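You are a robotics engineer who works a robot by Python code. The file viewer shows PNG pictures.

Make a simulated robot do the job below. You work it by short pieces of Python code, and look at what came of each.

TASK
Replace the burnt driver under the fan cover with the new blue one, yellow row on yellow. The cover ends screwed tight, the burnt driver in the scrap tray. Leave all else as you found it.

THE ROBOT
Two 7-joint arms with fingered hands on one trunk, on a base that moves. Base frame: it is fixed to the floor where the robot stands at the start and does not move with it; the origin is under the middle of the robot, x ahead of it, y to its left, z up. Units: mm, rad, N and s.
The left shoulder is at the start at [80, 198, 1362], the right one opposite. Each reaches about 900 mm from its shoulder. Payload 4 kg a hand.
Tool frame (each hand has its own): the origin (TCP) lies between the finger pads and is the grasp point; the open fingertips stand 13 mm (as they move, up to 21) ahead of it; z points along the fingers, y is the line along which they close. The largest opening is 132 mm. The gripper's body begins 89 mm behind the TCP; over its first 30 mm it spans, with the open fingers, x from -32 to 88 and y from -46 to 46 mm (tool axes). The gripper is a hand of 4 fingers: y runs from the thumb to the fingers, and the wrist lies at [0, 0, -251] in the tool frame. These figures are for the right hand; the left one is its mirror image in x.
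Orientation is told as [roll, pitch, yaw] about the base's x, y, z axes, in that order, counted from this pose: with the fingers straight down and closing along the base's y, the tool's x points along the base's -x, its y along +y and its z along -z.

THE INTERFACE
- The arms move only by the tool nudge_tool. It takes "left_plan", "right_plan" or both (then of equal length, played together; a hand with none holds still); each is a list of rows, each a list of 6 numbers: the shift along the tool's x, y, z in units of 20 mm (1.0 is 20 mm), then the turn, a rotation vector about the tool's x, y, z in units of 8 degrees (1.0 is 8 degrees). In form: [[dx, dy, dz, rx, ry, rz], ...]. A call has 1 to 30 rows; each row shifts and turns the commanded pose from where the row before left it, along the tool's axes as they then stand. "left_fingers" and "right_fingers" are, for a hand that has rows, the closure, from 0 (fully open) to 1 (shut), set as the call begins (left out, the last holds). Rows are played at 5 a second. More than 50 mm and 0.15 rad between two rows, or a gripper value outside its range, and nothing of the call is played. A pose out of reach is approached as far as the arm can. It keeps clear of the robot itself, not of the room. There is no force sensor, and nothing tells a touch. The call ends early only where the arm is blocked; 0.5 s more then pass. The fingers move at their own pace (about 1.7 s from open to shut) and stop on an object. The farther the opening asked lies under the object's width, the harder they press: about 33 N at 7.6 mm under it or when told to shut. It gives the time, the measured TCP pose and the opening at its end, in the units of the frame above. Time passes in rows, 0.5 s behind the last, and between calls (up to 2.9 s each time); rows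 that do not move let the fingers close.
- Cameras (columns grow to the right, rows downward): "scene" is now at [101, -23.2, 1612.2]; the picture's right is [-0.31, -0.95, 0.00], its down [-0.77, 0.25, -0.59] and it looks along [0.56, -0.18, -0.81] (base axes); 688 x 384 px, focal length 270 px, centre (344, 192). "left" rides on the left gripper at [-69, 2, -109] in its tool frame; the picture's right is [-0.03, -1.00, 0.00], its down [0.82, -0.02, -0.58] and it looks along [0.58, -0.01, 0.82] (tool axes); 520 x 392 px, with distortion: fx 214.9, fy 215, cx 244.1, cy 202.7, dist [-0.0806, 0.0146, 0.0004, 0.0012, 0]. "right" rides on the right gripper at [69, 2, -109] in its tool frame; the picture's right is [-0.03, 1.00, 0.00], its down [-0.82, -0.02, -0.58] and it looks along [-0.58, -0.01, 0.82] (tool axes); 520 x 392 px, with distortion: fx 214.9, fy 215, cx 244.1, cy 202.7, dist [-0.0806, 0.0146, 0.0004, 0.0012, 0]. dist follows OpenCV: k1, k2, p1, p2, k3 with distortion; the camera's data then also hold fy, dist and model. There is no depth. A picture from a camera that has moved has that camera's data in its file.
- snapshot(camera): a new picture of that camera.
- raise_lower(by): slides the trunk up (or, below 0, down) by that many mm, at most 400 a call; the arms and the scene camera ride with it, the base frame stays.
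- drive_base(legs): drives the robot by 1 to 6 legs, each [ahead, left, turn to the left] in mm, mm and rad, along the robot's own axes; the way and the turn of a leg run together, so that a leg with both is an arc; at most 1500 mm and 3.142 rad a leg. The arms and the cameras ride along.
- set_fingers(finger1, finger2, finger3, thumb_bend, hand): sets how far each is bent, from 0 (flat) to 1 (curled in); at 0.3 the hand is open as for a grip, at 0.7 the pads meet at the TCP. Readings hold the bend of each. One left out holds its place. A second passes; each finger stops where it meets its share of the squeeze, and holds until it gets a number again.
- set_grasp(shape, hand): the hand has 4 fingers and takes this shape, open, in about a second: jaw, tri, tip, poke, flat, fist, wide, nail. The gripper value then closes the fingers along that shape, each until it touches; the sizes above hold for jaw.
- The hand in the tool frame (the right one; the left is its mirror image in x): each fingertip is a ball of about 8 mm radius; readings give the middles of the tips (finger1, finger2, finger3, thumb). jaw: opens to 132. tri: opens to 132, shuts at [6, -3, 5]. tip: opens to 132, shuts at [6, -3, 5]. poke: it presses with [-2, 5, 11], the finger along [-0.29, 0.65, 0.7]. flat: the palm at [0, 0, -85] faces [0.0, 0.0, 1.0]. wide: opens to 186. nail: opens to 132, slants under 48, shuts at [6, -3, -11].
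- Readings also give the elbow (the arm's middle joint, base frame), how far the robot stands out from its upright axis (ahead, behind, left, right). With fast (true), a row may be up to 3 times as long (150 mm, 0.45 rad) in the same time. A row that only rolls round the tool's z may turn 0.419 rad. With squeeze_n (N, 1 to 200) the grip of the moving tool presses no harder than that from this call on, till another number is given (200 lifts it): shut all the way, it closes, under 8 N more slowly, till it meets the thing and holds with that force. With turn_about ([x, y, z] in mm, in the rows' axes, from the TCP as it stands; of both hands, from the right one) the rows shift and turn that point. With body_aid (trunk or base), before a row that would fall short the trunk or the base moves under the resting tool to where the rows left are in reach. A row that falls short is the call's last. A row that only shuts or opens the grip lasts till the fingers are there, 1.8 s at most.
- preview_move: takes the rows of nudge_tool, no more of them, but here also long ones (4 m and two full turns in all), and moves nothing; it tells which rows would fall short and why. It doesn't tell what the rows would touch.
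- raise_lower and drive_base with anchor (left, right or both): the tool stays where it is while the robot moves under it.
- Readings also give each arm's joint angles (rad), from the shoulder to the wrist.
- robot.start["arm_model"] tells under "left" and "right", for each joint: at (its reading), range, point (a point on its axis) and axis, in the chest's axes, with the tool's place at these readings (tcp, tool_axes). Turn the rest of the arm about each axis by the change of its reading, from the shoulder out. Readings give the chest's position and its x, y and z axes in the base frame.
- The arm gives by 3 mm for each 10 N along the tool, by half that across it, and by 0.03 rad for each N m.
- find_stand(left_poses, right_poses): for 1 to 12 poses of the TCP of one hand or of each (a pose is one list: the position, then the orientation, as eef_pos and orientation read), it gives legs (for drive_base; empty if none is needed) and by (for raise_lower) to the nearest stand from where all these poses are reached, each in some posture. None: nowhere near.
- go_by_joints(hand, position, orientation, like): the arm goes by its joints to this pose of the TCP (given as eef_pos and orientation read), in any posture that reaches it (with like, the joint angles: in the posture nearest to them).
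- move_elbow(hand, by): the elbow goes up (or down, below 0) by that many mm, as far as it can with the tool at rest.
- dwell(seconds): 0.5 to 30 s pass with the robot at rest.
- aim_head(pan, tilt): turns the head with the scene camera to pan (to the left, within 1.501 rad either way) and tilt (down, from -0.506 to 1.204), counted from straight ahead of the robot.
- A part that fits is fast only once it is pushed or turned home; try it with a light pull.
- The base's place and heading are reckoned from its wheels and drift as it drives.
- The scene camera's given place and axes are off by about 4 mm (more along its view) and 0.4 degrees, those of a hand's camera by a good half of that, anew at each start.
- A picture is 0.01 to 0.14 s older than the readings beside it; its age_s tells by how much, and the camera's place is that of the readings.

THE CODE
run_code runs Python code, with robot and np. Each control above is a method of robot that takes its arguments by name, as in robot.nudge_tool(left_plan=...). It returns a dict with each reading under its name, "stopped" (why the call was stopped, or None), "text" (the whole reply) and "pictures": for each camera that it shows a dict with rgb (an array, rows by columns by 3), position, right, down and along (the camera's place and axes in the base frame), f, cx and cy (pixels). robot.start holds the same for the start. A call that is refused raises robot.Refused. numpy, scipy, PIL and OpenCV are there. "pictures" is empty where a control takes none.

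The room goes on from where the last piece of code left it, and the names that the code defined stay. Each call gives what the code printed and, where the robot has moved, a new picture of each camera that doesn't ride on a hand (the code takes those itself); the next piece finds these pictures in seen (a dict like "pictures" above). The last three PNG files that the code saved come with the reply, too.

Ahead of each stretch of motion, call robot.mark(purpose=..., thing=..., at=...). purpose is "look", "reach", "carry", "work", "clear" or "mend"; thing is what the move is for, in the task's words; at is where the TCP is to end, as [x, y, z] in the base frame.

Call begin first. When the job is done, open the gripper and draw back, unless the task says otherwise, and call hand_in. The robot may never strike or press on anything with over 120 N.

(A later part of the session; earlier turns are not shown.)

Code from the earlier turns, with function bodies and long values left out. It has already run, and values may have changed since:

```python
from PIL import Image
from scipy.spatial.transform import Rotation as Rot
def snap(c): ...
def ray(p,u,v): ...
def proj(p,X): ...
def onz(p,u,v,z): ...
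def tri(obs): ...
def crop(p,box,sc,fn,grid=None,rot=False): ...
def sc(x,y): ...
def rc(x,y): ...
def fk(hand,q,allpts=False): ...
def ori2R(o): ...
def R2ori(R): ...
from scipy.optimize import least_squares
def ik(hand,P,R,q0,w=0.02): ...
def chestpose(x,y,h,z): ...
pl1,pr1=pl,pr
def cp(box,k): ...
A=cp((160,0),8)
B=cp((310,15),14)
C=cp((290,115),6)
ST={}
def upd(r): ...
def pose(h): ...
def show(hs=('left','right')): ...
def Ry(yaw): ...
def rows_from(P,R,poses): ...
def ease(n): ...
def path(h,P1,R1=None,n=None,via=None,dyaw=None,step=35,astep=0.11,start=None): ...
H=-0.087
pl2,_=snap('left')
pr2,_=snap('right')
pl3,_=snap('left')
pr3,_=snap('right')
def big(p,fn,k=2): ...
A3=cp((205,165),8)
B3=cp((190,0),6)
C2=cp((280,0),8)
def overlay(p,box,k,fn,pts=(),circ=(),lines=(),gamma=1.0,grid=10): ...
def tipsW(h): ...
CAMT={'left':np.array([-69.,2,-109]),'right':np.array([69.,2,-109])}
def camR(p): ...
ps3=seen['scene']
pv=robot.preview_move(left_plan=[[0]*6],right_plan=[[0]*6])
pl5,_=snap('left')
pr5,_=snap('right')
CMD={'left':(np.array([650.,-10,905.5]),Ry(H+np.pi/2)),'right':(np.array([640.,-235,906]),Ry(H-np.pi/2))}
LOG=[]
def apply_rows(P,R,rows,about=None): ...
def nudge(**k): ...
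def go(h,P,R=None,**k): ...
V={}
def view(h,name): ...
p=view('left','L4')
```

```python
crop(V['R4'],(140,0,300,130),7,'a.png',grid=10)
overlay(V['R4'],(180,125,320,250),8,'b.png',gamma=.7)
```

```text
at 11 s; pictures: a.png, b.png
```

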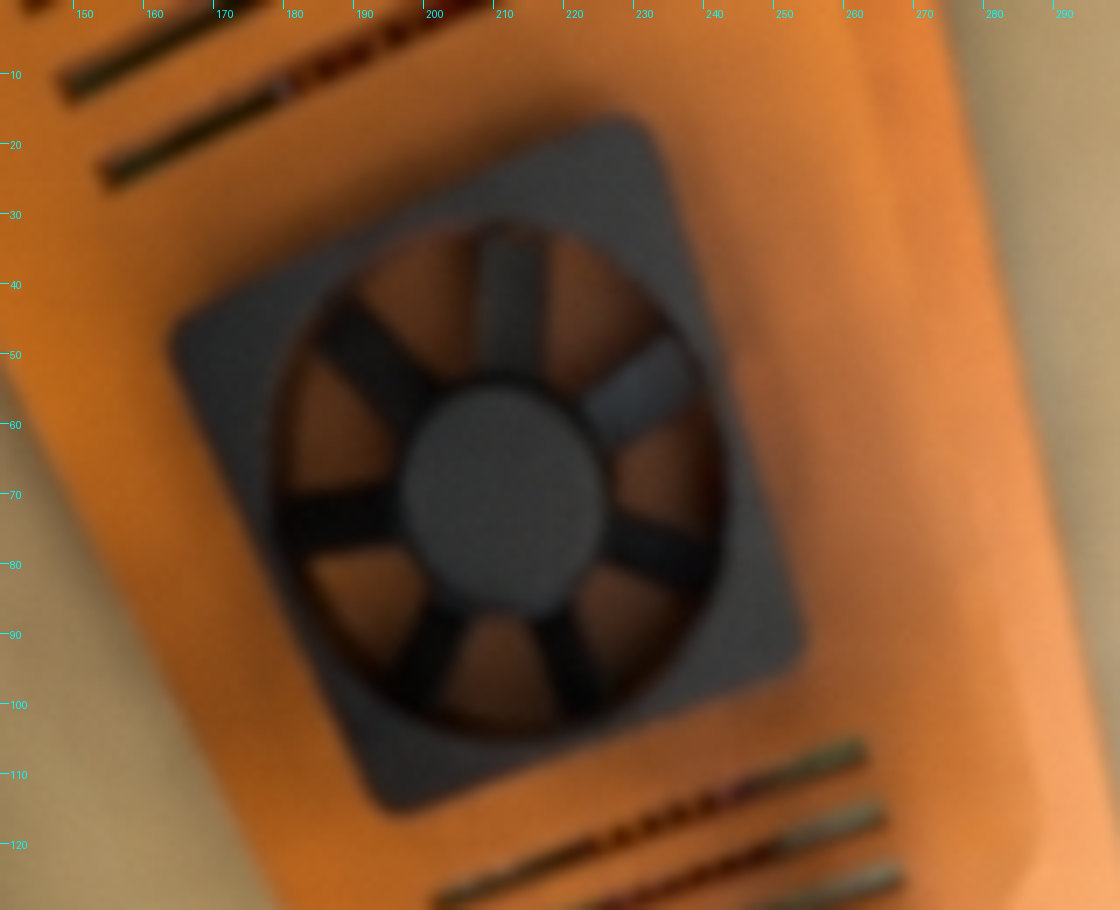

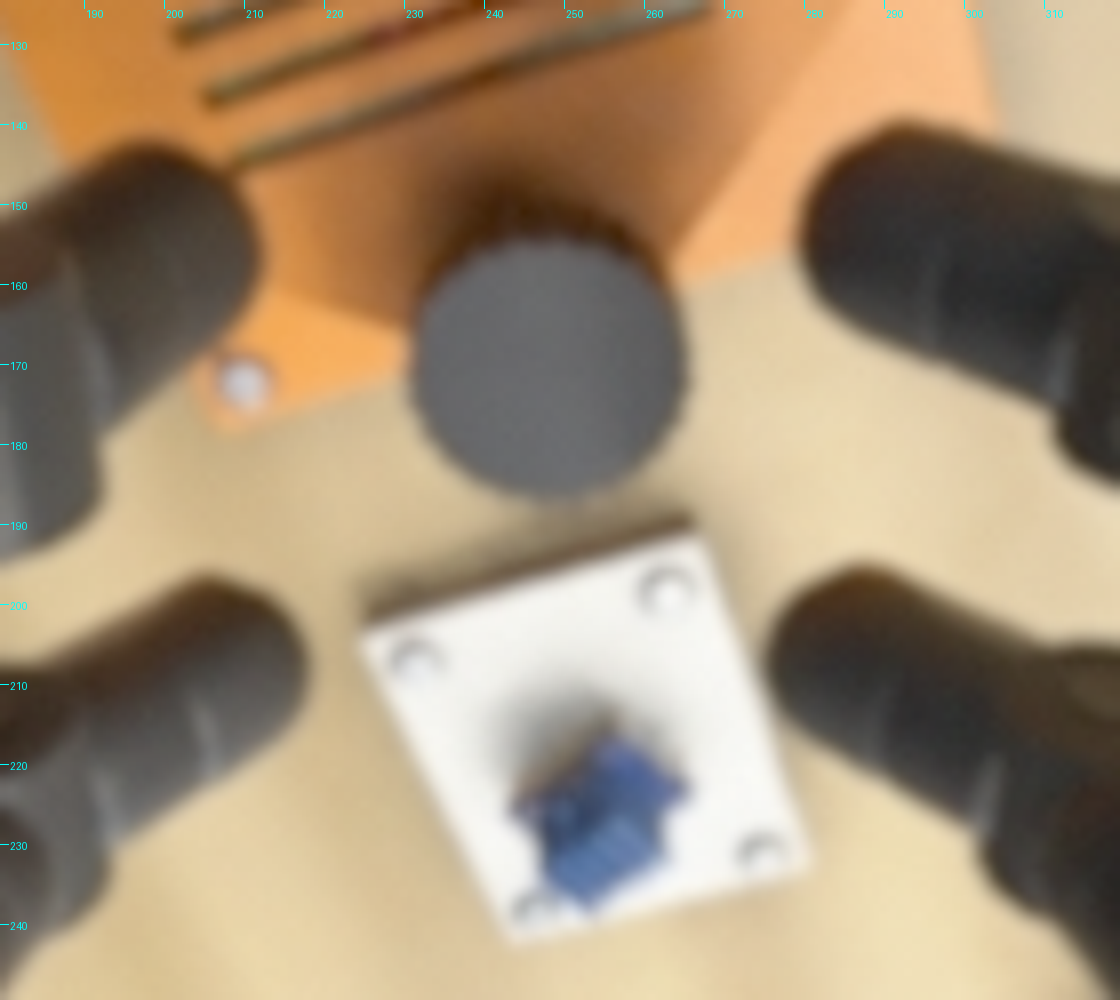

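```python
RCT={'left':np.array([[-0.0248,0.8168,0.5764],[-0.9996,-0.0206,-0.0137],[0.0006,-0.5765,0.817]]),'right':np.array([[-0.0248,-0.8168,-0.5764],[0.9996,-0.0206,-0.0137],[-0.0006,-0.5765,0.817]])}
for h in RCT:
    u,_,vt=np.linalg.svd(RCT[h]); RCT[h]=u@vt
for n,p,h in(('L1',pl1,'left'),('L2',pl2,'left'),('R1',pr1,'right'),('R2',pr2,'right')):
    V[n]=dict(p);V[n]['hand']=h
V['L1']['read']=(np.array([549.2,-155.5,1003.3]),ori2R([0.002,0.001,-0.086]))
V['R1']['read']=(np.array([545.7,-432.8,1017.0]),ori2R([0.002,0.002,-0.086]))
V['L2']['read']=(np.array([548.2,-154.8,918.3]),ori2R([0.001,0.001,-0.086]))
V['R2']['read']=(np.array([543.9,-433.9,931.1]),ori2R([0,0,-0.086]))
def toolprior(p):
    h=p['hand']; u,_,vt=np.linalg.svd(camR(p)); R=u@vt@RCT[h].T
    Ps=[p['position']-R@CAMT[h],p['read'][0]]
    if 'cmd' in p and not p.get('loaded'):
        Ps+= [p['cmd'][0]]; R=Rot.from_matrix(np.array([R,p['cmd'][1]])).mean().as_matrix()
    return np.mean(Ps,0),R
def camfrom(h,P,R,m):
    Rc=R@Rot.from_rotvec(m[3:]).as_matrix()@RCT[h]
    return dict(position=P+R@(CAMT[h]+m[:3]),right=Rc[:,0],down=Rc[:,1],along=Rc[:,2],f=214.9,fy=215.,cx=244.1,cy=202.7,dist=np.array([-0.0806,0.0146,0.0004,0.0012,0.]))
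OBS={}   # point -> {view:(u,v)}
TOBS=[]  # (hand, tool point, (u,v), sigma)
MOUNT={'left':np.zeros(6),'right':np.zeros(6)}; PT={}; VC={}; VP={}
def ob(v,f,**k):
    for n,xy in k.items(): OBS.setdefault(n,{})[v]=f(*xy)
def BA(extra=None,verbose=True,sp=0.8,sr=0.002):
    names=[n for n in OBS if len(OBS[n])>=2]; vs=sorted({v for n in names for v in OBS[n]})
    pri={v:toolprior(V[v]) for v in vs}
    X0=[PT[n] if n in PT else tri([(V[v],*uv) for v,uv in OBS[n].items()])[0] for n in names]
    x0=np.r_[np.zeros(12+6*len(vs)),np.ravel(X0)]
    byv={v:([i for i,n in enumerate(names) if v in OBS[n]],np.array([OBS[n][v] for n in names if v in OBS[n]])) for v in vs}
    def unpack(x):
        M={'left':x[:6]*[1,1,1,.001,.001,.001],'right':x[6:12]*[1,1,1,.001,.001,.001]}; cams={}; tp={}
        for i,v in enumerate(vs):
            d=x[12+6*i:18+6*i]; h=V[v]['hand']; P,R=pri[v]; tp[v]=(P+d[:3],Rot.from_rotvec(d[3:]/1000).as_matrix()@R)
            cams[v]=camfrom(h,*tp[v],M[h])
        return M,cams,tp,x[12+6*len(vs):].reshape(-1,3)
    def f(x):
        M,cams,tp,X=unpack(x); res=[]
        for v in vs:
            idx,uv=byv[v]; res.append(((proj(cams[v],X[idx])-uv)/(0.35 if V[v]['hand']=='left' else 0.5)).ravel())
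        for h,t,uv,sg in TOBS: res.append((proj(camfrom(h,np.zeros(3),np.eye(3),M[h]),t)[0]-uv)/sg)
        res.append(x[:12]/np.tile([1.3,1.3,1.6,3,3,3],2)); res.append(x[12:12+6*len(vs)]/np.tile([sp]*3+[sr*1000]*3,len(vs)))
        if extra: res.append(np.array(extra(dict(zip(names,X))),float))
        return np.concatenate(res)
    r=least_squares(f,x0,loss='soft_l1',f_scale=2.)
    M,cams,tp,X=unpack(r.x); MOUNT.update(M); PT.update(dict(zip(names,X)))
    for v in vs: VC[v]=dict(cams[v],rgb=V[v]['rgb']); VP[v]=tp[v]
    if verbose:
        cov=np.linalg.inv(r.jac.T@r.jac); sd=np.sqrt(np.diag(cov))
        print('mount L',r.x[:6],'sd',sd[:6],'\nmount R',r.x[6:12],'sd',sd[6:12])
        for i,v in enumerate(vs): print(v,r.x[12+6*i:18+6*i])
        for i,n in enumerate(names):
            print(n,X[i],'sd',sd[12+6*len(vs)+3*i:][:3],{v:round(float(np.linalg.norm(proj(cams[v],X[i])[0]-uv)),1) for v,uv in OBS[n].items()})
L2c=cp((130,0),7);R2c=cp((320,135),7);R4a=cp((140,0),7);R4b=cp((180,125),8)
ob('L1',A,knob=(1076,176),hub=(592,165),sFR=(1066,524),sFL=(140,511),pinF=(183,410),s6F=(888,370),s4F=(803,366),s1F=(289,360),s3F=(371,359))
ob('L1',B,pBL=(252,163),pFL=(160,742),pFR=(765,772),pBR=(905,208))
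ob('L2',L2c,sFR=(1260,474),sFL=(186,462),pinF=(203,339),s6F=(1070,285),s4F=(967,281),s1F=(329,276),s3F=(432,275))
ob('L2',C2,pBL=(637,122),pFL=(540,568),pFR=(982,597),pBR=(1128,164))
ob('L3',A3,knob=(369,954),hub=(383,700),sFR=(158,787),sFL=(121,146),pinF=(203,365),pinB=(588,370),s6F=(248,819),s6B=(490,819),s1F=(245,452),s3F=(245,513),pFL=(162,895))
ob('R1',C,sFL=(1057,110),sFR=(531,111),sBR=(448,385),pinF=(1086,203),pinB=(980,386),pFL=(397,112),pFR=(170,116),pBR=(151,275),pBL=(361,272))
ob('R2',R2c,sFL=(1375,133),pinB=(1246,535),pFR=(112,148),pBR=(73,368),s1F=(1338,318),s6F=(905,333))
ob('R3',B3,knob=(395,713),hub=(390,139),sFR=(142,732),sBR=(630,714),s6F=(228,531),s6B=(555,519),s4F=(220,432),s4B=(558,418),pBL=(406,930),pFL=(158,940),pFR=(190,1199),pBR=(407,1192))
ob('R4',R4a,hub=(503,497),s3F=(103,180),s4F=(433,905),s4B=(865,748),s6B=(902,874))
ob('R4',R4b,knob=(549,368),sFR=(244,381),pBL=(703,533),pFL=(360,636),pFR=(512,941),pBR=(814,868))
def ex(P):
    r=[]
    for g in(['pBL','pFL','pFR','pBR'],['sFR','sFL','sBR'],['s1F','s3F','s4F','s6F','s4B','s6B']):
        r+=[(P[n][2]-P[g[0]][2])/0.2 for n in g[1:]]
    return r
BA(ex)
zk=PT['knob'][2]
a,b=onz(VC['R4'],*R4b(410,370),zk),onz(VC['R4'],*R4b(689,368),zk);print(a,b,np.linalg.norm(a-b))
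a,b=onz(VC['L1'],*A(1085,62),zk),onz(VC['L1'],*A(1066,291),zk);print(a,b,np.linalg.norm(a-b))
```

```text
mount L [-1.63 -0.63 -3.26  4.15 -1.42 -3.25] sd [0.8  0.83 1.99 2.57 2.13 2.16] 
mount R [-2.89 -1.68  3.27  1.57 -1.43  3.07] sd [0.8  0.75 1.99 2.05 2.44 2.12]
L1 [ 0.02  0.46  0.42 -0.06 -0.27  0.04]
L2 [ 0.2  -0.47  0.07 -0.91 -0.14  0.73]
L3 [ 0.27  0.29  0.1  -0.04 -0.44  0.41]
R1 [ 0.26 -0.7  -0.48 -1.53 -0.08 -2.13]
R2 [ 0.    0.83  0.18  1.68  0.18 -0.1 ]
R3 [-0.55 -0.23  0.02 -0.61  0.2   0.32]
R4 [-0.22 -0.14 -0.32  0.24  0.22  0.68]
knob [ 648.98 -214.47  832.51] sd [0.55 0.67 2.18] {'L1': 0.1, 'L3': 0.1, 'R3': 0.2, 'R4': 0.1}
hub [ 653.9  -150.87  828.2 ] sd [0.56 0.61 2.13] {'L1': 0.1, 'L3': 0.1, 'R3': 0.2, 'R4': 0.2}
sFR [ 605.99 -224.77  783.21] sd [0.55 0.64 2.13] {'L1': 0.1, 'L2': 0.3, 'L3': 0.3, 'R1': 0.4, 'R3': 0.1, 'R4': 0.1}
sFL [617.54 -70.99 783.25] sd [0.61 0.71 2.13] {'L1': 0.4, 'L2': 0.1, 'L3': 0.4, 'R1': 0.3, 'R2': 0.5}
pinF [630.24 -88.71 818.62] sd [0.59 0.65 2.13] {'L1': 0.2, 'L2': 0.1, 'L3': 0.2, 'R1': 0.6}
s6F [ 628.56 -191.    819.16] sd [0.53 0.6  2.08] {'L1': 0.2, 'L2': 0.0, 'L3': 0.1, 'R2': 0.6, 'R3': 0.2}
s4F [ 629.56 -179.    819.06] sd [0.54 0.6  2.08] {'L1': 0.0, 'L2': 0.1, 'R3': 0.2, 'R4': 0.3}
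s1F [ 635.11 -105.27  819.07] sd [0.57 0.65 2.07] {'L1': 0.2, 'L2': 0.1, 'L3': 0.2, 'R2': 0.3}
s3F [ 634.25 -117.25  819.07] sd [0.56 0.62 2.08] {'L1': 0.1, 'L2': 0.1, 'L3': 0.1, 'R4': 0.1}
pBL [ 648.26 -266.59  782.98] sd [0.56 0.6  2.11] {'L1': 0.3, 'L2': 0.2, 'R1': 0.7, 'R3': 0.3, 'R4': 0.3}
pFL [ 601.94 -263.42  783.01] sd [0.57 0.6  2.12] {'L1': 0.2, 'L2': 0.2, 'L3': 0.2, 'R1': 0.5, 'R3': 0.4, 'R4': 0.2}
pFR [ 597.63 -323.79  782.89] sd [0.6  0.65 2.12] {'L1': 0.2, 'L2': 0.2, 'R1': 0.3, 'R2': 0.6, 'R3': 0.5, 'R4': 0.4}
pBR [ 643.64 -326.7   782.99] sd [0.59 0.65 2.12] {'L1': 0.1, 'L2': 0.2, 'R1': 0.1, 'R2': 0.2, 'R3': 0.3, 'R4': 0.3}
pinB [686.15 -92.79 818.71] sd [0.72 0.75 2.13] {'L3': 0.1, 'R1': 0.8, 'R2': 0.2}
s6B [ 672.5  -194.45  819.07] sd [0.59 0.66 2.08] {'L3': 0.3, 'R3': 0.4, 'R4': 0.2}
sBR [ 690.14 -231.37  783.18] sd [0.73 0.76 2.14] {'R1': 0.5, 'R3': 0.2}
s4B [ 673.39 -182.31  819.08] sd [0.6  0.65 2.08] {'R3': 0.2, 'R4': 0.1}
[ 637.93 -209.92  832.51] [ 660.01 -219.37  832.51] 24.02211696718002
[ 661.17 -214.87  832.51] [ 636.22 -213.69  832.51] 24.980968152289815
at 11 s; pictures: none, as the robot has not moved
```

```python
from scipy.ndimage import map_coordinates, gaussian_filter
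def lin(rgb): return (rgb/255.)**2.2
def tipedges(p,h,y,angs=range(-30,61,10),which=None):
    cam=camfrom(h,np.zeros(3),np.eye(3),MOUNT[h]); g=(p['rgb'].astype(float)).mean(2); out=[]
    for sx in(1,-1):
        for sy in(1,-1):
            t=np.array([18*sx,y*sy,5.]); c=proj(cam,t)[0]; inn=proj(cam,t-[0,sy*2,0])[0]-c; s_=np.sign(inn[0])
            rad=8*215/((t-cam['position'])@cam['along'])
            for a in angs:
                d=np.array([s_*np.cos(np.radians(a)),-np.sin(np.radians(a))]); rr=np.arange(rad-6,rad+6,.1)
                pr_=map_coordinates(g,[c[1]+rr*d[1],c[0]+rr*d[0]],order=3)
                gr=np.gradient(gaussian_filter(pr_,4)); i=np.argmax(gr)
                if pr_[-1]-pr_[0]>40 and 15<i<len(rr)-15: out.append((h,t,c+rr[i]*d))
    return out
TE=[]
for v,y in(('R1',74),('R2',74),('R3',34.2),('R4',26.3),('L1',74),('L2',74),('L3',74)):
    e=tipedges(V[v],V[v]['hand'],y,angs=range(-30,61,10) if y<70 else range(10,101,10)); TE+=[(v,)+x for x in e]
def tipres(h,t,uv,m):
    cam=camfrom(h,np.zeros(3),np.eye(3),m); o,d=ray(cam,*uv); return np.linalg.norm(np.cross(t-o,d))
import collections
G=collections.defaultdict(list)
for v,h,t,uv in TE: G[(v,tuple(t))].append(tipres(h,t,uv,MOUNT[h]))
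for k,x in G.items(): print(k[0],[float(a) for a in k[1]],np.array(x).round(1))
```

```text
R1 [18.0, 74.0, 5.0] [8.8 9.2 9.4 9.3 9.6 9.5 9.4 9.3 9.2 9.2]
R1 [18.0, -74.0, 5.0] [8.2 8.8 9.  9.3 9.4 9.6 9.4 9.4 9.3 9.3]
R1 [-18.0, 74.0, 5.0] [8.8 9.2 9.4 9.3 9.3 9.2 9.1 8.9 8.7 8.9]
R1 [-18.0, -74.0, 5.0] [8.6 9.  9.3 9.2 9.3 9.  8.7]
R2 [18.0, 74.0, 5.0] [8.9 9.2 9.4 9.5 9.6 9.5 9.4 9.4 9.2 9.2]
R2 [18.0, -74.0, 5.0] [8.4 8.8 9.  9.3 9.4 9.4 9.4 9.4 9.3 9.3]
R2 [-18.0, 74.0, 5.0] [8.9 9.2 9.3 9.4 9.3 9.2 9.  8.9 8.8 8.8]
R2 [-18.0, -74.0, 5.0] [10.6  9.3  9.1  9.   8.9  8.7]
R3 [18.0, 34.2, 5.0] [6.9 7.3 7.6 8.  8.3 8.5 8.8 9.  9.1 9.1]
R3 [18.0, -34.2, 5.0] [6.5 6.8 7.1 7.4 7.7 8.  8.2 8.5 8.7 8.8]
R3 [-18.0, 34.2, 5.0] [7.2 7.5 7.8 8.1 8.4 8.6 8.7 8.9 9.  8.9]
R3 [-18.0, -34.2, 5.0] [6.6 7.  7.1 7.3 7.6 7.8 8.1 8.3 8.4 8.5]
R4 [18.0, 26.3, 5.0] [7.  7.3 7.5 7.8 8.2 8.4 8.7 8.9 9.  9. ]
R4 [18.0, -26.3, 5.0] [6.5 6.8 7.1 7.3 7.7 7.9 8.2 8.4 8.8]
R4 [-18.0, 26.3, 5.0] [8.9 8.4 8.5 8.8 8.9 8.6 8.8 8.8 8.8 8.8]
R4 [-18.0, -26.3, 5.0] [6.4 6.6 7.  7.1 7.4 7.7 8.  8.1 8.4 8.6]
L1 [18.0, 74.0, 5.0] [8.7 8.8 9.  8.7 9.2 9.3 9.3 9.2 9.1 9.2]
L1 [18.0, -74.0, 5.0] [8.4 8.7 8.7 8.7 8.7 8.7 8.6 8.6 8.5 8.6]
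L1 [-18.0, 74.0, 5.0] [9.2 9.6 9.6 9.6 9.6 9.5 9.5]
L1 [-18.0, -74.0, 5.0] [8.4 8.7 8.8 8.9 9.  9.1 9.1 9.  9.  8.9]
L2 [18.0, 74.0, 5.0] [8.7 8.8 9.1 9.2 9.3 9.3 9.3 9.1 9.1 9.2]
L2 [18.0, -74.0, 5.0] [8.4 8.7 8.8 8.7 8.8 8.7 8.6 8.6 8.5 8.6]
L2 [-18.0, 74.0, 5.0] [9.4 9.5 9.6 9.4 9.6 9.8]
L2 [-18.0, -74.0, 5.0] [8.4 8.7 8.8 8.9 9.  9.1 9.1 9.1 9.1 9. ]
L3 [18.0, 74.0, 5.0] [ 8.6  8.8  9.1  9.1  9.2  9.  10.2  9.6  9.4  9.6]
L3 [18.0, -74.0, 5.0] [8.4 8.7 8.8 8.7 8.7 8.7 8.6 8.6 8.5 8.6]
L3 [-18.0, 74.0, 5.0] [ 8.6  9.   9.4 10.3  9.3  9.4  9.4  9.2  9.1]
at 11 s; pictures: none, as the robot has not moved
```

```python
KN=np.array([649.0,-214.5])
nudge(right_plan=go('right',[*KN,834.5],n=4),right_fingers=0.8)
show(['right'])
p=view('right','R5')
nudge(right_plan=[[0]*6],right_fingers=1.0)
show(['right'])
p=view('right','R6');overlay(p,(170,110,330,250),7,'a.png',gamma=.7)
overlay(V['R5'],(170,110,330,250),7,'c.png',gamma=.7)
p=view('left','L6');overlay(p,(190,220,320,330),8,'b.png',gamma=.7)
```

```text
right cmd [ 649.  -214.5  834.5] yaw -1.958 read-cmd [ 0.4 -0.8  1.4] mrad [5.21 2.21 4.8 ] w 26.8
right [649.4, -215.3, 835.9] [-0.004, 0.004, -1.953] w 26.8 q [-0.574, -0.141, 0.756, 1.347, 2.11, 2.566, 2.978] 
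   tips [[17.8, 19.3, 4.5], [-18.0, 20.0, 5.0], [-17.0, -21.0, 5.0], [18.3, -19.9, 5.9]] bend [0.64, 0.62, 0.62, 0.62]
stopped None t 12.5 chest [234.5, -199.2, 1286.7]
right cmd [ 649.  -214.5  834.5] yaw -1.958 read-cmd [ 2.7 -0.1  2.1] mrad [ 4.08 -0.58  2.8 ] w 11.7
right [651.7, -214.6, 836.6] [-0.001, 0.004, -1.955] w 11.7 q [-0.574, -0.141, 0.756, 1.349, 2.11, 2.566, 2.979] 
   tips [[18.0, 15.0, 4.8], [-17.7, 14.1, 6.4], [-17.8, -13.8, 5.5], [18.2, -13.8, 5.4]] bend [0.66, 0.66, 0.66, 0.67]
stopped None t 13.2 chest [234.8, -199.3, 1286.6]
at 13 s; pictures: scene, a.png, c.png, b.png
```

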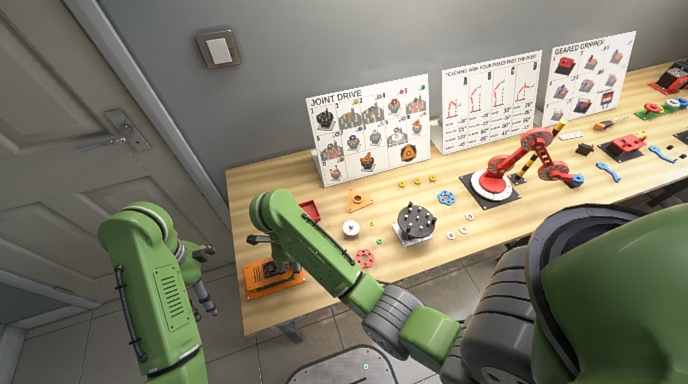

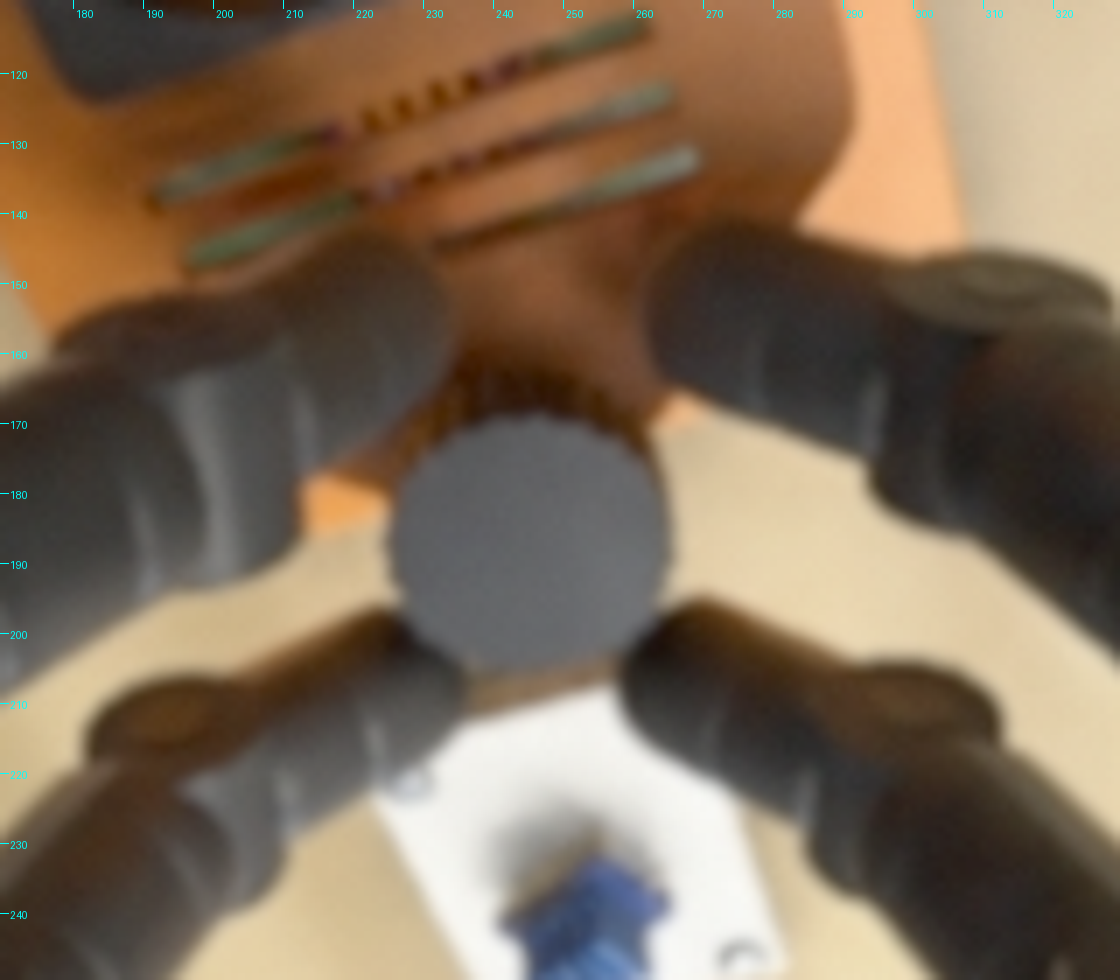

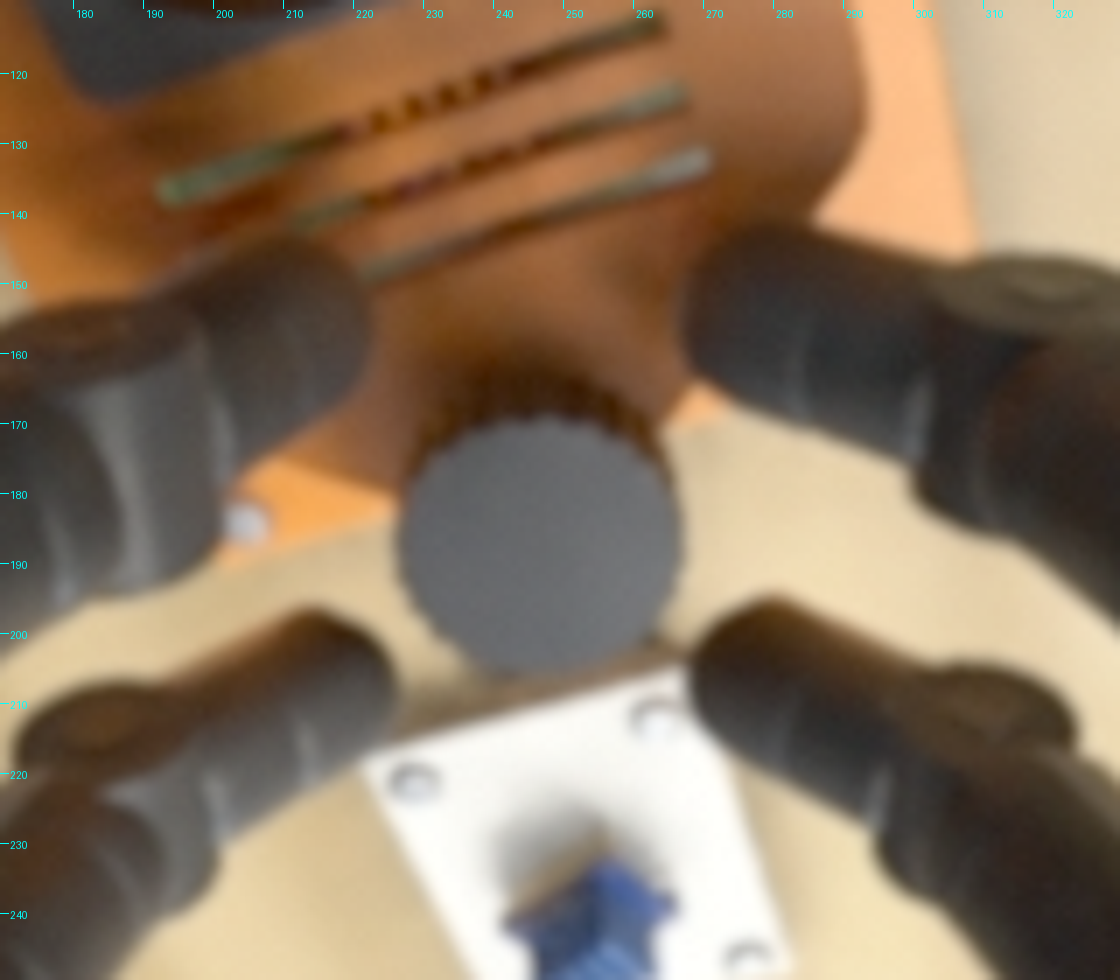

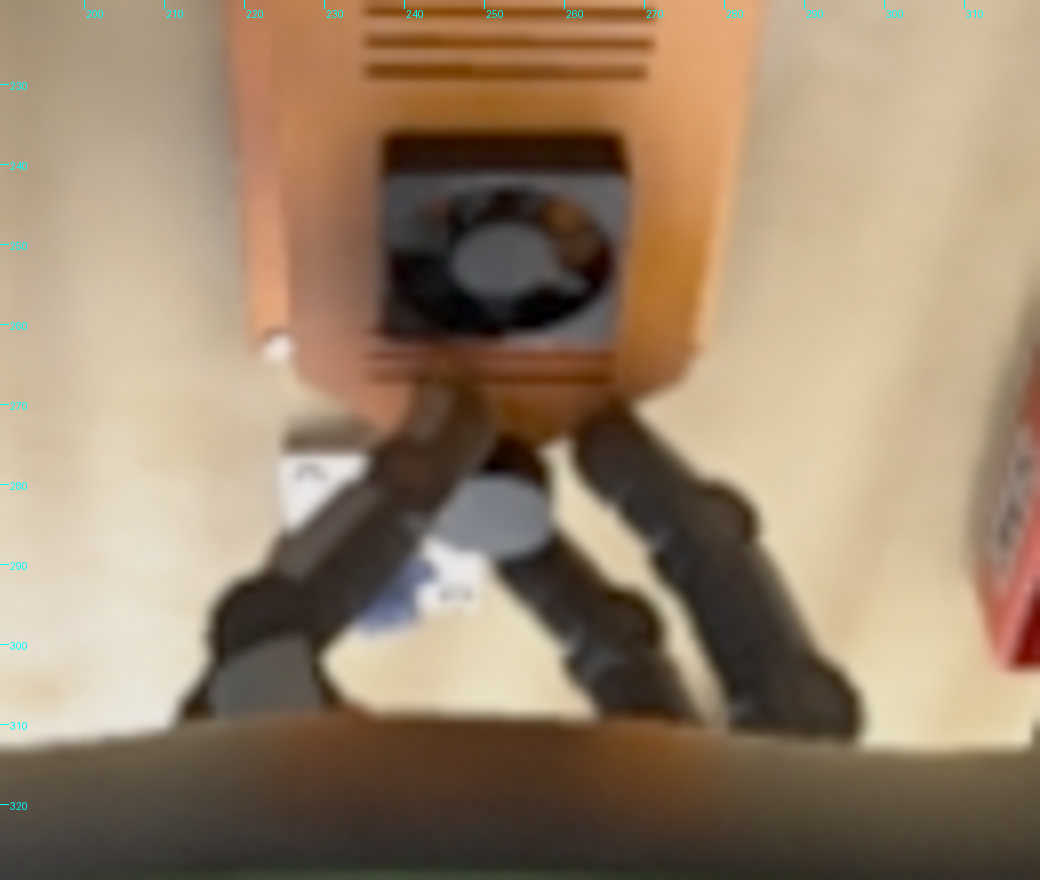

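```python
p=view('right','R7');overlay(p,(170,110,330,250),7,'a.png',gamma=.7); print(p['position'],V['R6']['position'],V['R5']['position'])
print(robot.preview_move(right_plan=[[0]*6])['text'])
def pnp(p,obs,h=None):
    h=h or p['hand']; P0,R0_=toolprior(p)
    X=np.array([PT[n] if isinstance(n,str) else n for n,_ in obs]); uv=np.array([u for _,u in obs])
    def f(d):
        c=camfrom(h,P0+d[:3],Rot.from_rotvec(d[3:]/1000).as_matrix()@R0_,MOUNT[h])
        return np.r_[((proj(c,X)-uv)/0.4).ravel(),d[:3]/2,d[3:]/3]
    r=least_squares(f,np.zeros(6)); d=r.x
    return P0+d[:3],Rot.from_rotvec(d[3:]/1000).as_matrix()@R0_,np.abs(r.fun[:-6]*.4).max()
c5=cp((170,110),7)
P,R,e=pnp(V['R5'],[('knob',c5(540,547)),('s4F',c5(160,193)),('s4B',c5(665,21)),('s6B',c5(708,156)),('sFR',c5(245,524)),('pFL',c5(358,760))]);print(P,R2ori(R),e)
P,R,e=pnp(V['R6'],[('knob',c5(530,546)),('s4F',c5(150,195)),('s4B',c5(652,22)),('s6B',c5(697,157))]);print(P,R2ori(R),e)
```

```text
[ 677.7 -153.2  946.6] [ 677.7 -153.2  946.6] [ 677.  -154.3  946.8]
every row is in reach
right fingertips at the last pose, as now bent (base frame): [[669.0, -204.0, 829.0], [655.0, -237.0, 828.0], [629.0, -226.0, 829.0], [643.0, -193.0, 829.0]]
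[ 648.67 -215.39  834.91] [-0.    0.   -1.95] 1.0149407958921017
[ 649.56 -215.43  835.79] [-0.    0.   -1.95] 1.0000708532150213
at 13 s; pictures: scene, a.png
```

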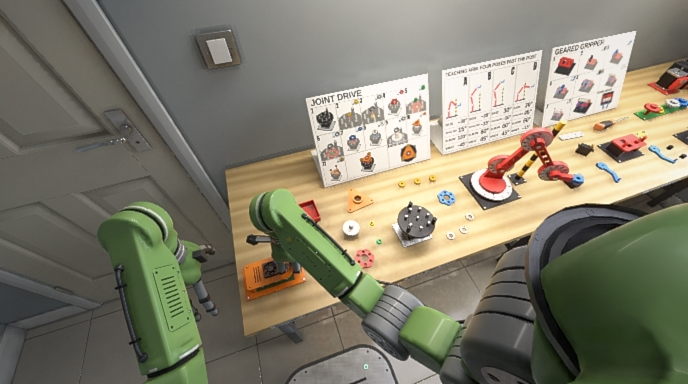

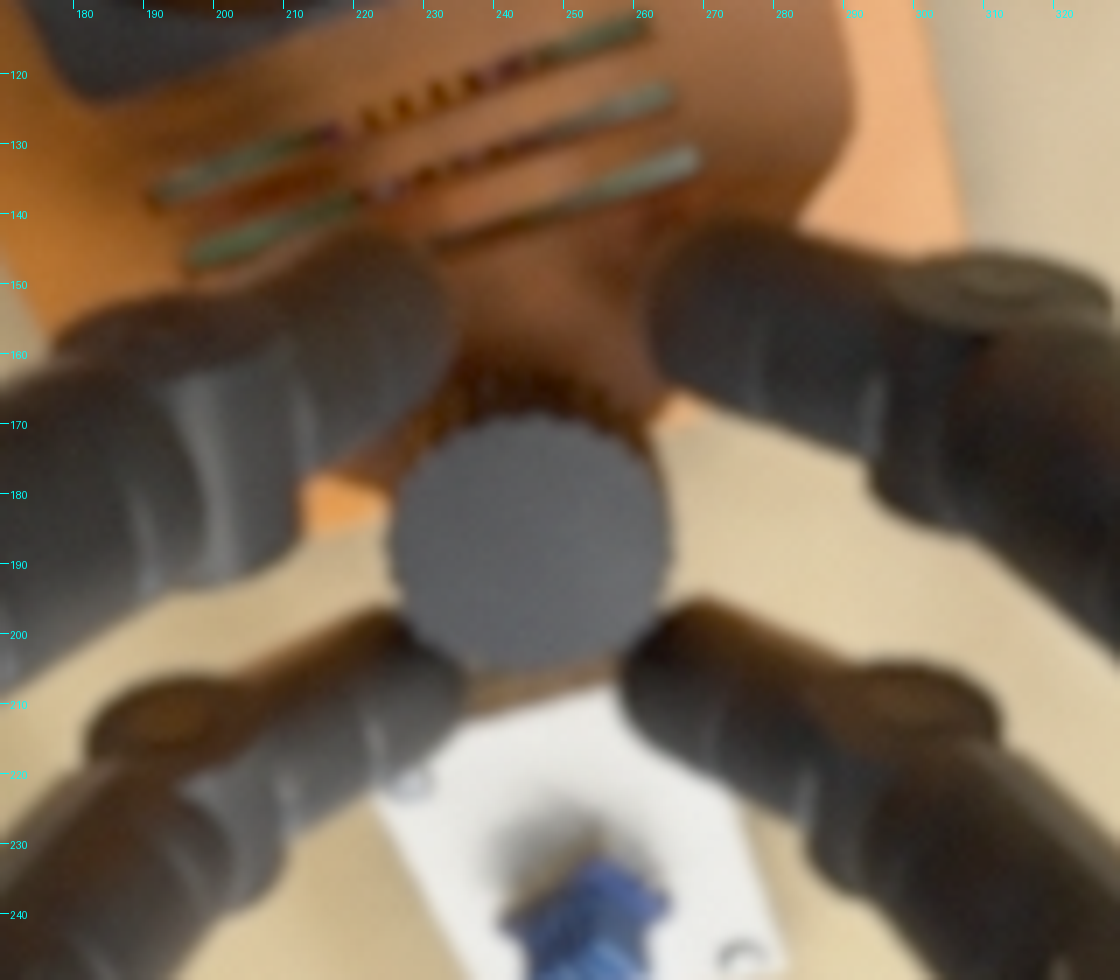

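```python
U=np.radians(8)
def roll_rows(ang,rise=0,per=0.3):
    n=int(np.ceil(abs(ang)/per)); 
    w=np.ones(n)
    if n>3: n+=1; w=np.ones(n); w[0]=w[-1]=.5
    w/=w.sum()
    return [[0,0,float(-rise*x/20),0,0,float(-ang*x/U)] for x in w]
def ring(p,cam,C,rad,z,n=360):
    t=np.arange(n)*2*np.pi/n
    uv=proj(cam,np.c_[C[0]+rad*np.cos(t),C[1]+rad*np.sin(t),np.full(n,z)])
    return map_coordinates(p['rgb'].astype(float).mean(2),[uv[:,1],uv[:,0]],order=3)
robot.mark(purpose='work',thing='thumbscrew of the fan cover',at=[*KN,835])
nudge(right_plan=roll_rows(1.0,0.2))
show(['right'])
p=view('right','R8')
def two(ps,box,k,fn,gamma=.7):
    ims=[overlay(p,box,k,None,gamma=gamma) for p in ps]
    W=sum(i.width for i in ims); o=Image.new('RGB',(W,ims[0].height)); x=0
    for i in ims: o.paste(i,(x,0)); x+=i.width
    o.save(fn)
two([V['R7'],p],(210,140,285,225),10,'a.png',gamma=.55)
big(p,'c.png')
p=view('left','L8');two([V['L6'],p],(215,245,290,315),10,'b.png')
```

```text
right cmd [ 649.  -214.5  834.7] yaw -0.958 read-cmd [ 0.  -0.5  0.7] mrad [-1.48  3.85 -2.2 ] w 0.1
right [649.0, -215.0, 835.4] [-0.004, 0.001, -0.96] w 0.1 q [-0.578, -0.211, 0.906, 1.223, 2.171, 2.484, 2.051] 
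   tips [[17.0, 7.1, 4.2], [-18.8, 3.3, 4.4], [-17.8, -6.3, 5.3], [18.0, -2.1, 3.1]] bend [0.71, 0.72, 0.71, 0.72]
stopped None t 14.6 chest [235.0, -199.5, 1286.6]
at 15 s; pictures: scene, a.png, c.png, b.png
```

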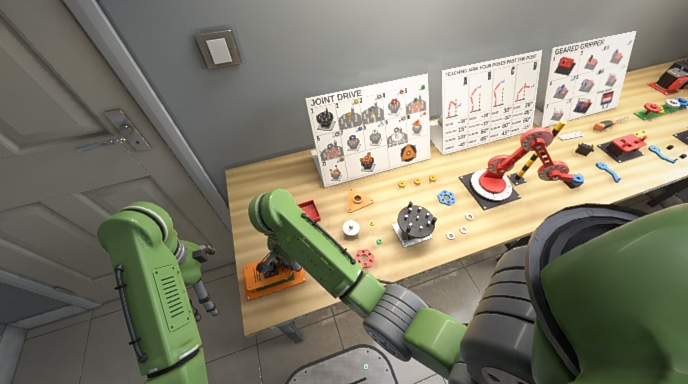

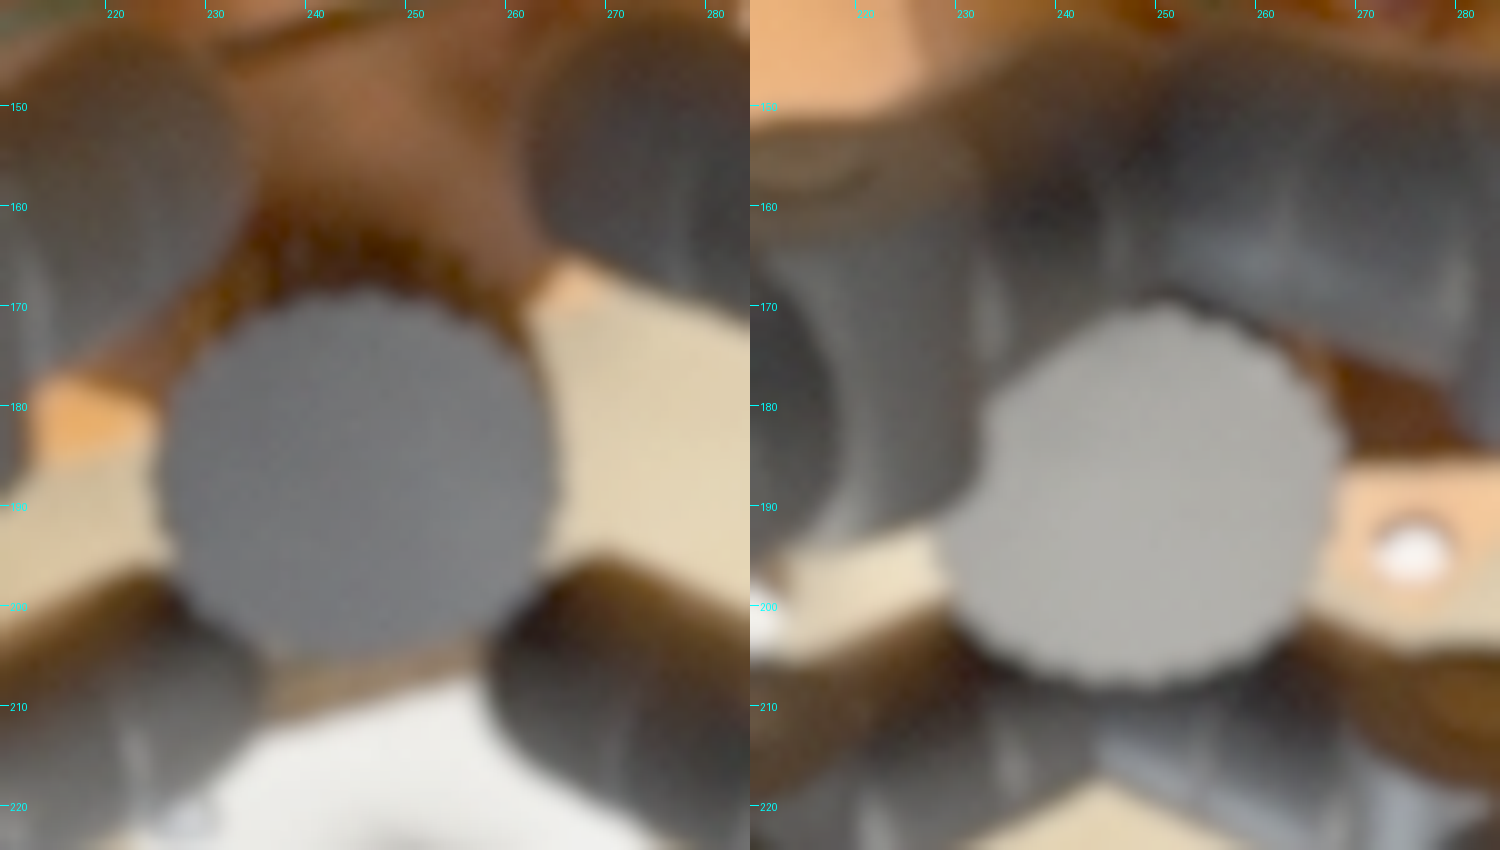

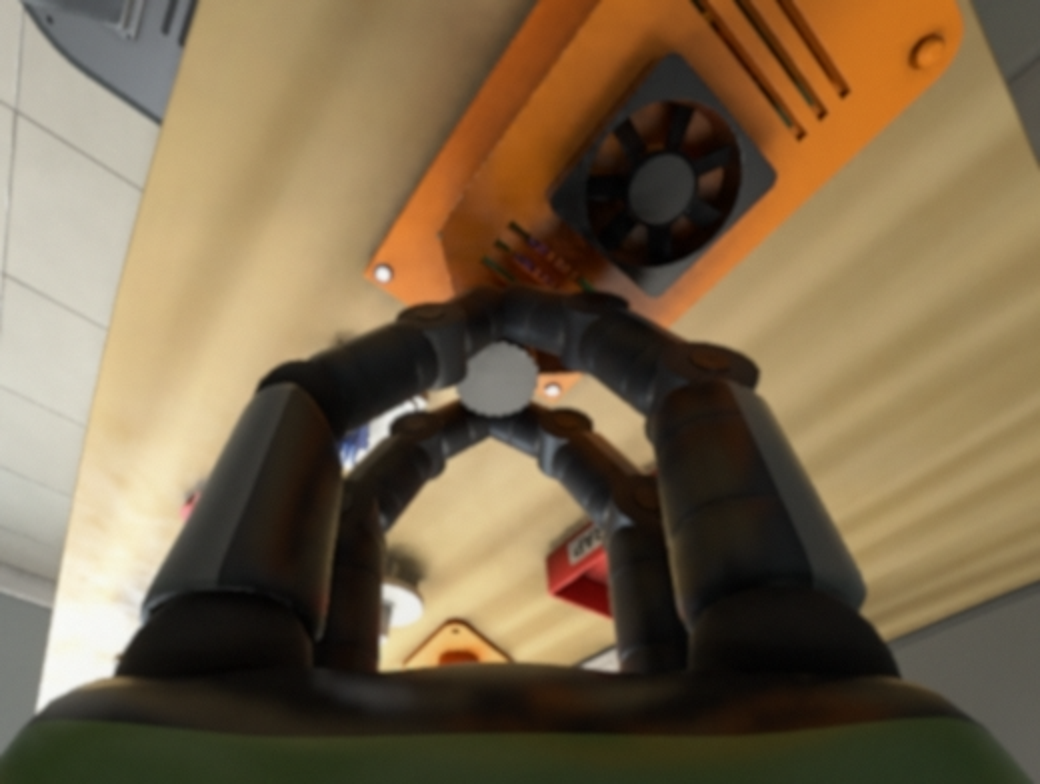

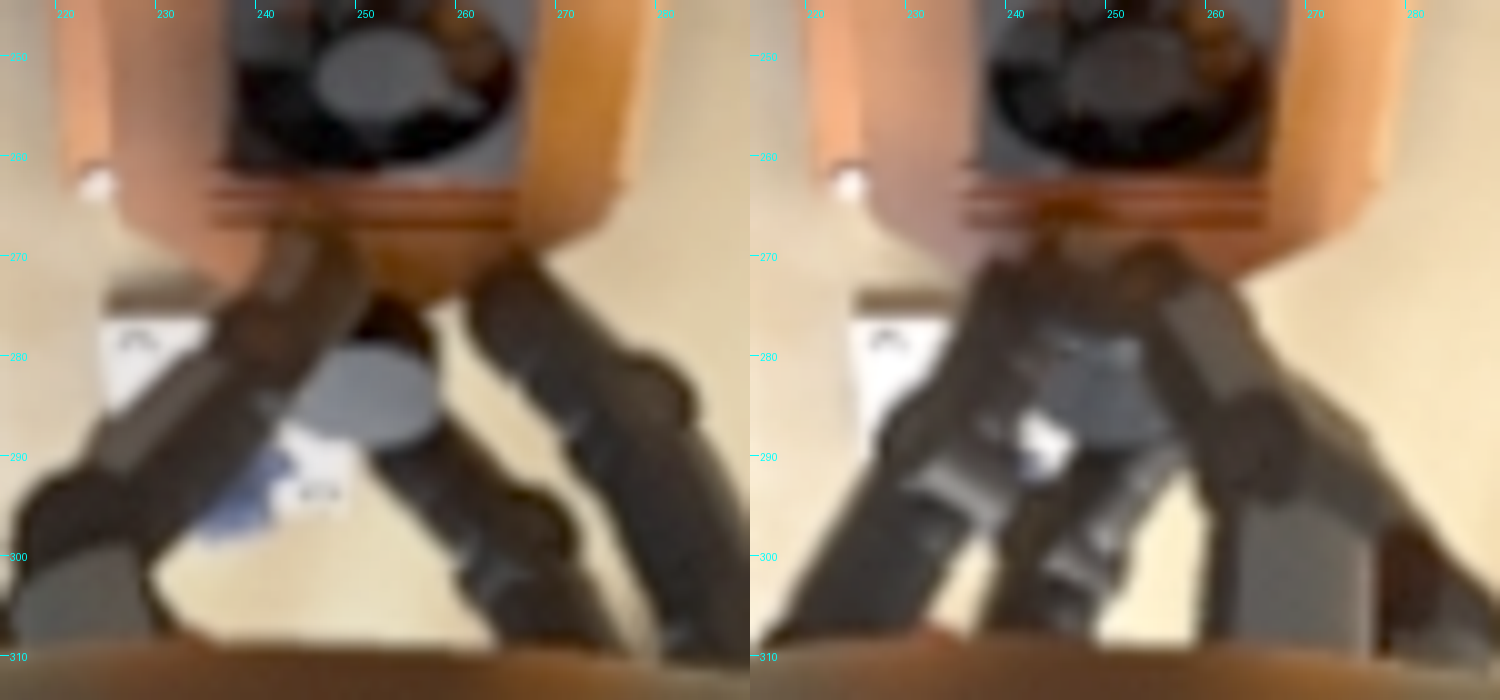

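```python
import matplotlib; matplotlib.use('Agg'); import matplotlib.pyplot as plt
def avgview(h,name,n=6):
    p=view(h,name); acc=p['rgb'].astype(float)
    for i in range(n-1): acc+=snap(h)[0]['rgb']
    p['avg']=acc/n; p['rgb']=(acc/n+.5).astype(np.uint8); return p
avgview('right','R8')
def polar(p,c0,zt,h='right',n=360):
    cam=camfrom(h,np.zeros(3),np.eye(3),MOUNT[h]); C=onz(cam,*c0,zt)
    g=p.get('avg',p['rgb']).astype(float); t=np.arange(n)*2*np.pi/n; rr=np.arange(9,16,.1)
    T,Rr=np.meshgrid(t,rr); uv=proj(cam,np.c_[(C[0]+Rr*np.cos(T)).ravel(),(C[1]+Rr*np.sin(T)).ravel(),np.full(T.size,zt)])
    return np.stack([map_coordinates(g[...,c],[uv[:,1],uv[:,0]],order=3).reshape(T.shape) for c in range(3)],-1),C
def showpolar(L,fn):
    ims=[]
    for a in L:
        g=a[...,2]; hp=g-gaussian_filter(g,(0,5),mode='wrap')
        ims+=[np.clip(a*1.5,0,255),np.repeat(np.clip(128+hp*25,0,255)[...,None],3,2)]
    Image.fromarray(np.vstack(ims).astype(np.uint8)).resize((1440,len(ims)*140),Image.BICUBIC).save(fn)
a7,C7=polar(V['R7'],(245.1,187.3),3.0); a8,C8=polar(V['R8'],(248.3,189.0),3.0); print(C7,C8)
showpolar([a7,a8],'a.png')
```

```text
Traceback (most recent call last):
  File "code23", line 2, in <module>
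    import matplotlib; matplotlib.use('Agg'); import matplotlib.pyplot as plt
    ^^^^^^^^^^^^^^^^^
ModuleNotFoundError: No module named 'matplotlib'
at 15 s; pictures: none, as the robot has not moved
```

```python
def avgview(h,name,n=6):
    p=view(h,name); acc=p['rgb'].astype(float)
    for i in range(n-1): acc+=snap(h)[0]['rgb']
    p['avg']=acc/n; p['rgb']=(acc/n+.5).astype(np.uint8); return p
avgview('right','R8')
def polar(p,c0,zt,h='right',n=360):
    cam=camfrom(h,np.zeros(3),np.eye(3),MOUNT[h]); C=onz(cam,*c0,zt)
    g=p.get('avg',p['rgb']).astype(float); t=np.arange(n)*2*np.pi/n; rr=np.arange(9,16,.1)
    T,Rr=np.meshgrid(t,rr); uv=proj(cam,np.c_[(C[0]+Rr*np.cos(T)).ravel(),(C[1]+Rr*np.sin(T)).ravel(),np.full(T.size,zt)])
    return np.stack([map_coordinates(g[...,c],[uv[:,1],uv[:,0]],order=3).reshape(T.shape) for c in range(3)],-1),C
def showpolar(L,fn):
    ims=[]
    for a in L:
        g=a[...,2]; hp=g-gaussian_filter(g,(0,5),mode='wrap')
        ims+=[np.clip(a*1.5,0,255),np.repeat(np.clip(128+hp*25,0,255)[...,None],3,2)]
    Image.fromarray(np.vstack(ims).astype(np.uint8)).resize((1440,len(ims)*140),Image.BICUBIC).save(fn)
a7,C7=polar(V['R7'],(245.1,187.3),3.0); a8,C8=polar(V['R8'],(248.3,189.0),3.0); print(C7,C8)
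showpolar([a7,a8],'a.png')
```

```text
[ 0.28 -1.02  3.  ] [-0.94  0.85  3.  ]
at 15 s; pictures: a.png
```

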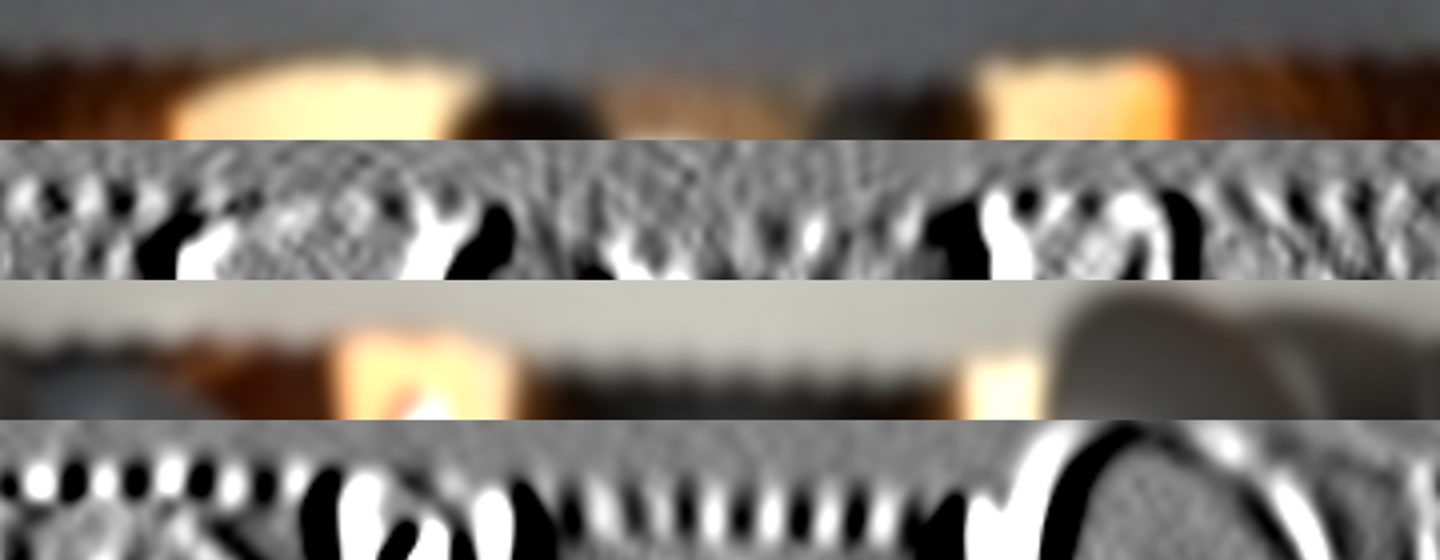

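```python
nudge(right_plan=roll_rows(np.radians(82.5),0.3))
show(['right'])
p=avgview('right','R9')
two([V['R8'],p],(210,140,285,225),10,'a.png',gamma=.55)
a9,C9=polar(V['R9'],(248.3,189.0),3.0)
showpolar([a8,a9],'c.png')
p=avgview('left','L9');two([V['L3'],p],(215,245,290,315),10,'b.png')
```

```text
right cmd [ 649.  -214.5  835. ] yaw 0.482 read-cmd [ 0.9 -0.9 -0.1] mrad [ 0.05 -2.24  6.9 ] w 0.1
right [649.9, -215.4, 834.9] [-0.001, -0.002, 0.489] w 0.1 q [-0.578, -0.305, 1.098, 1.052, 2.278, 2.332, 0.71] 
   tips [[17.0, 7.1, 4.2], [-18.8, 3.3, 4.4], [-17.8, -6.3, 5.3], [19.0, -1.9, 2.9]] bend [0.71, 0.72, 0.71, 0.72]
stopped None t 16.2 chest [236.8, -200.4, 1292.0]
at 16 s; pictures: scene, a.png, c.png, b.png
```

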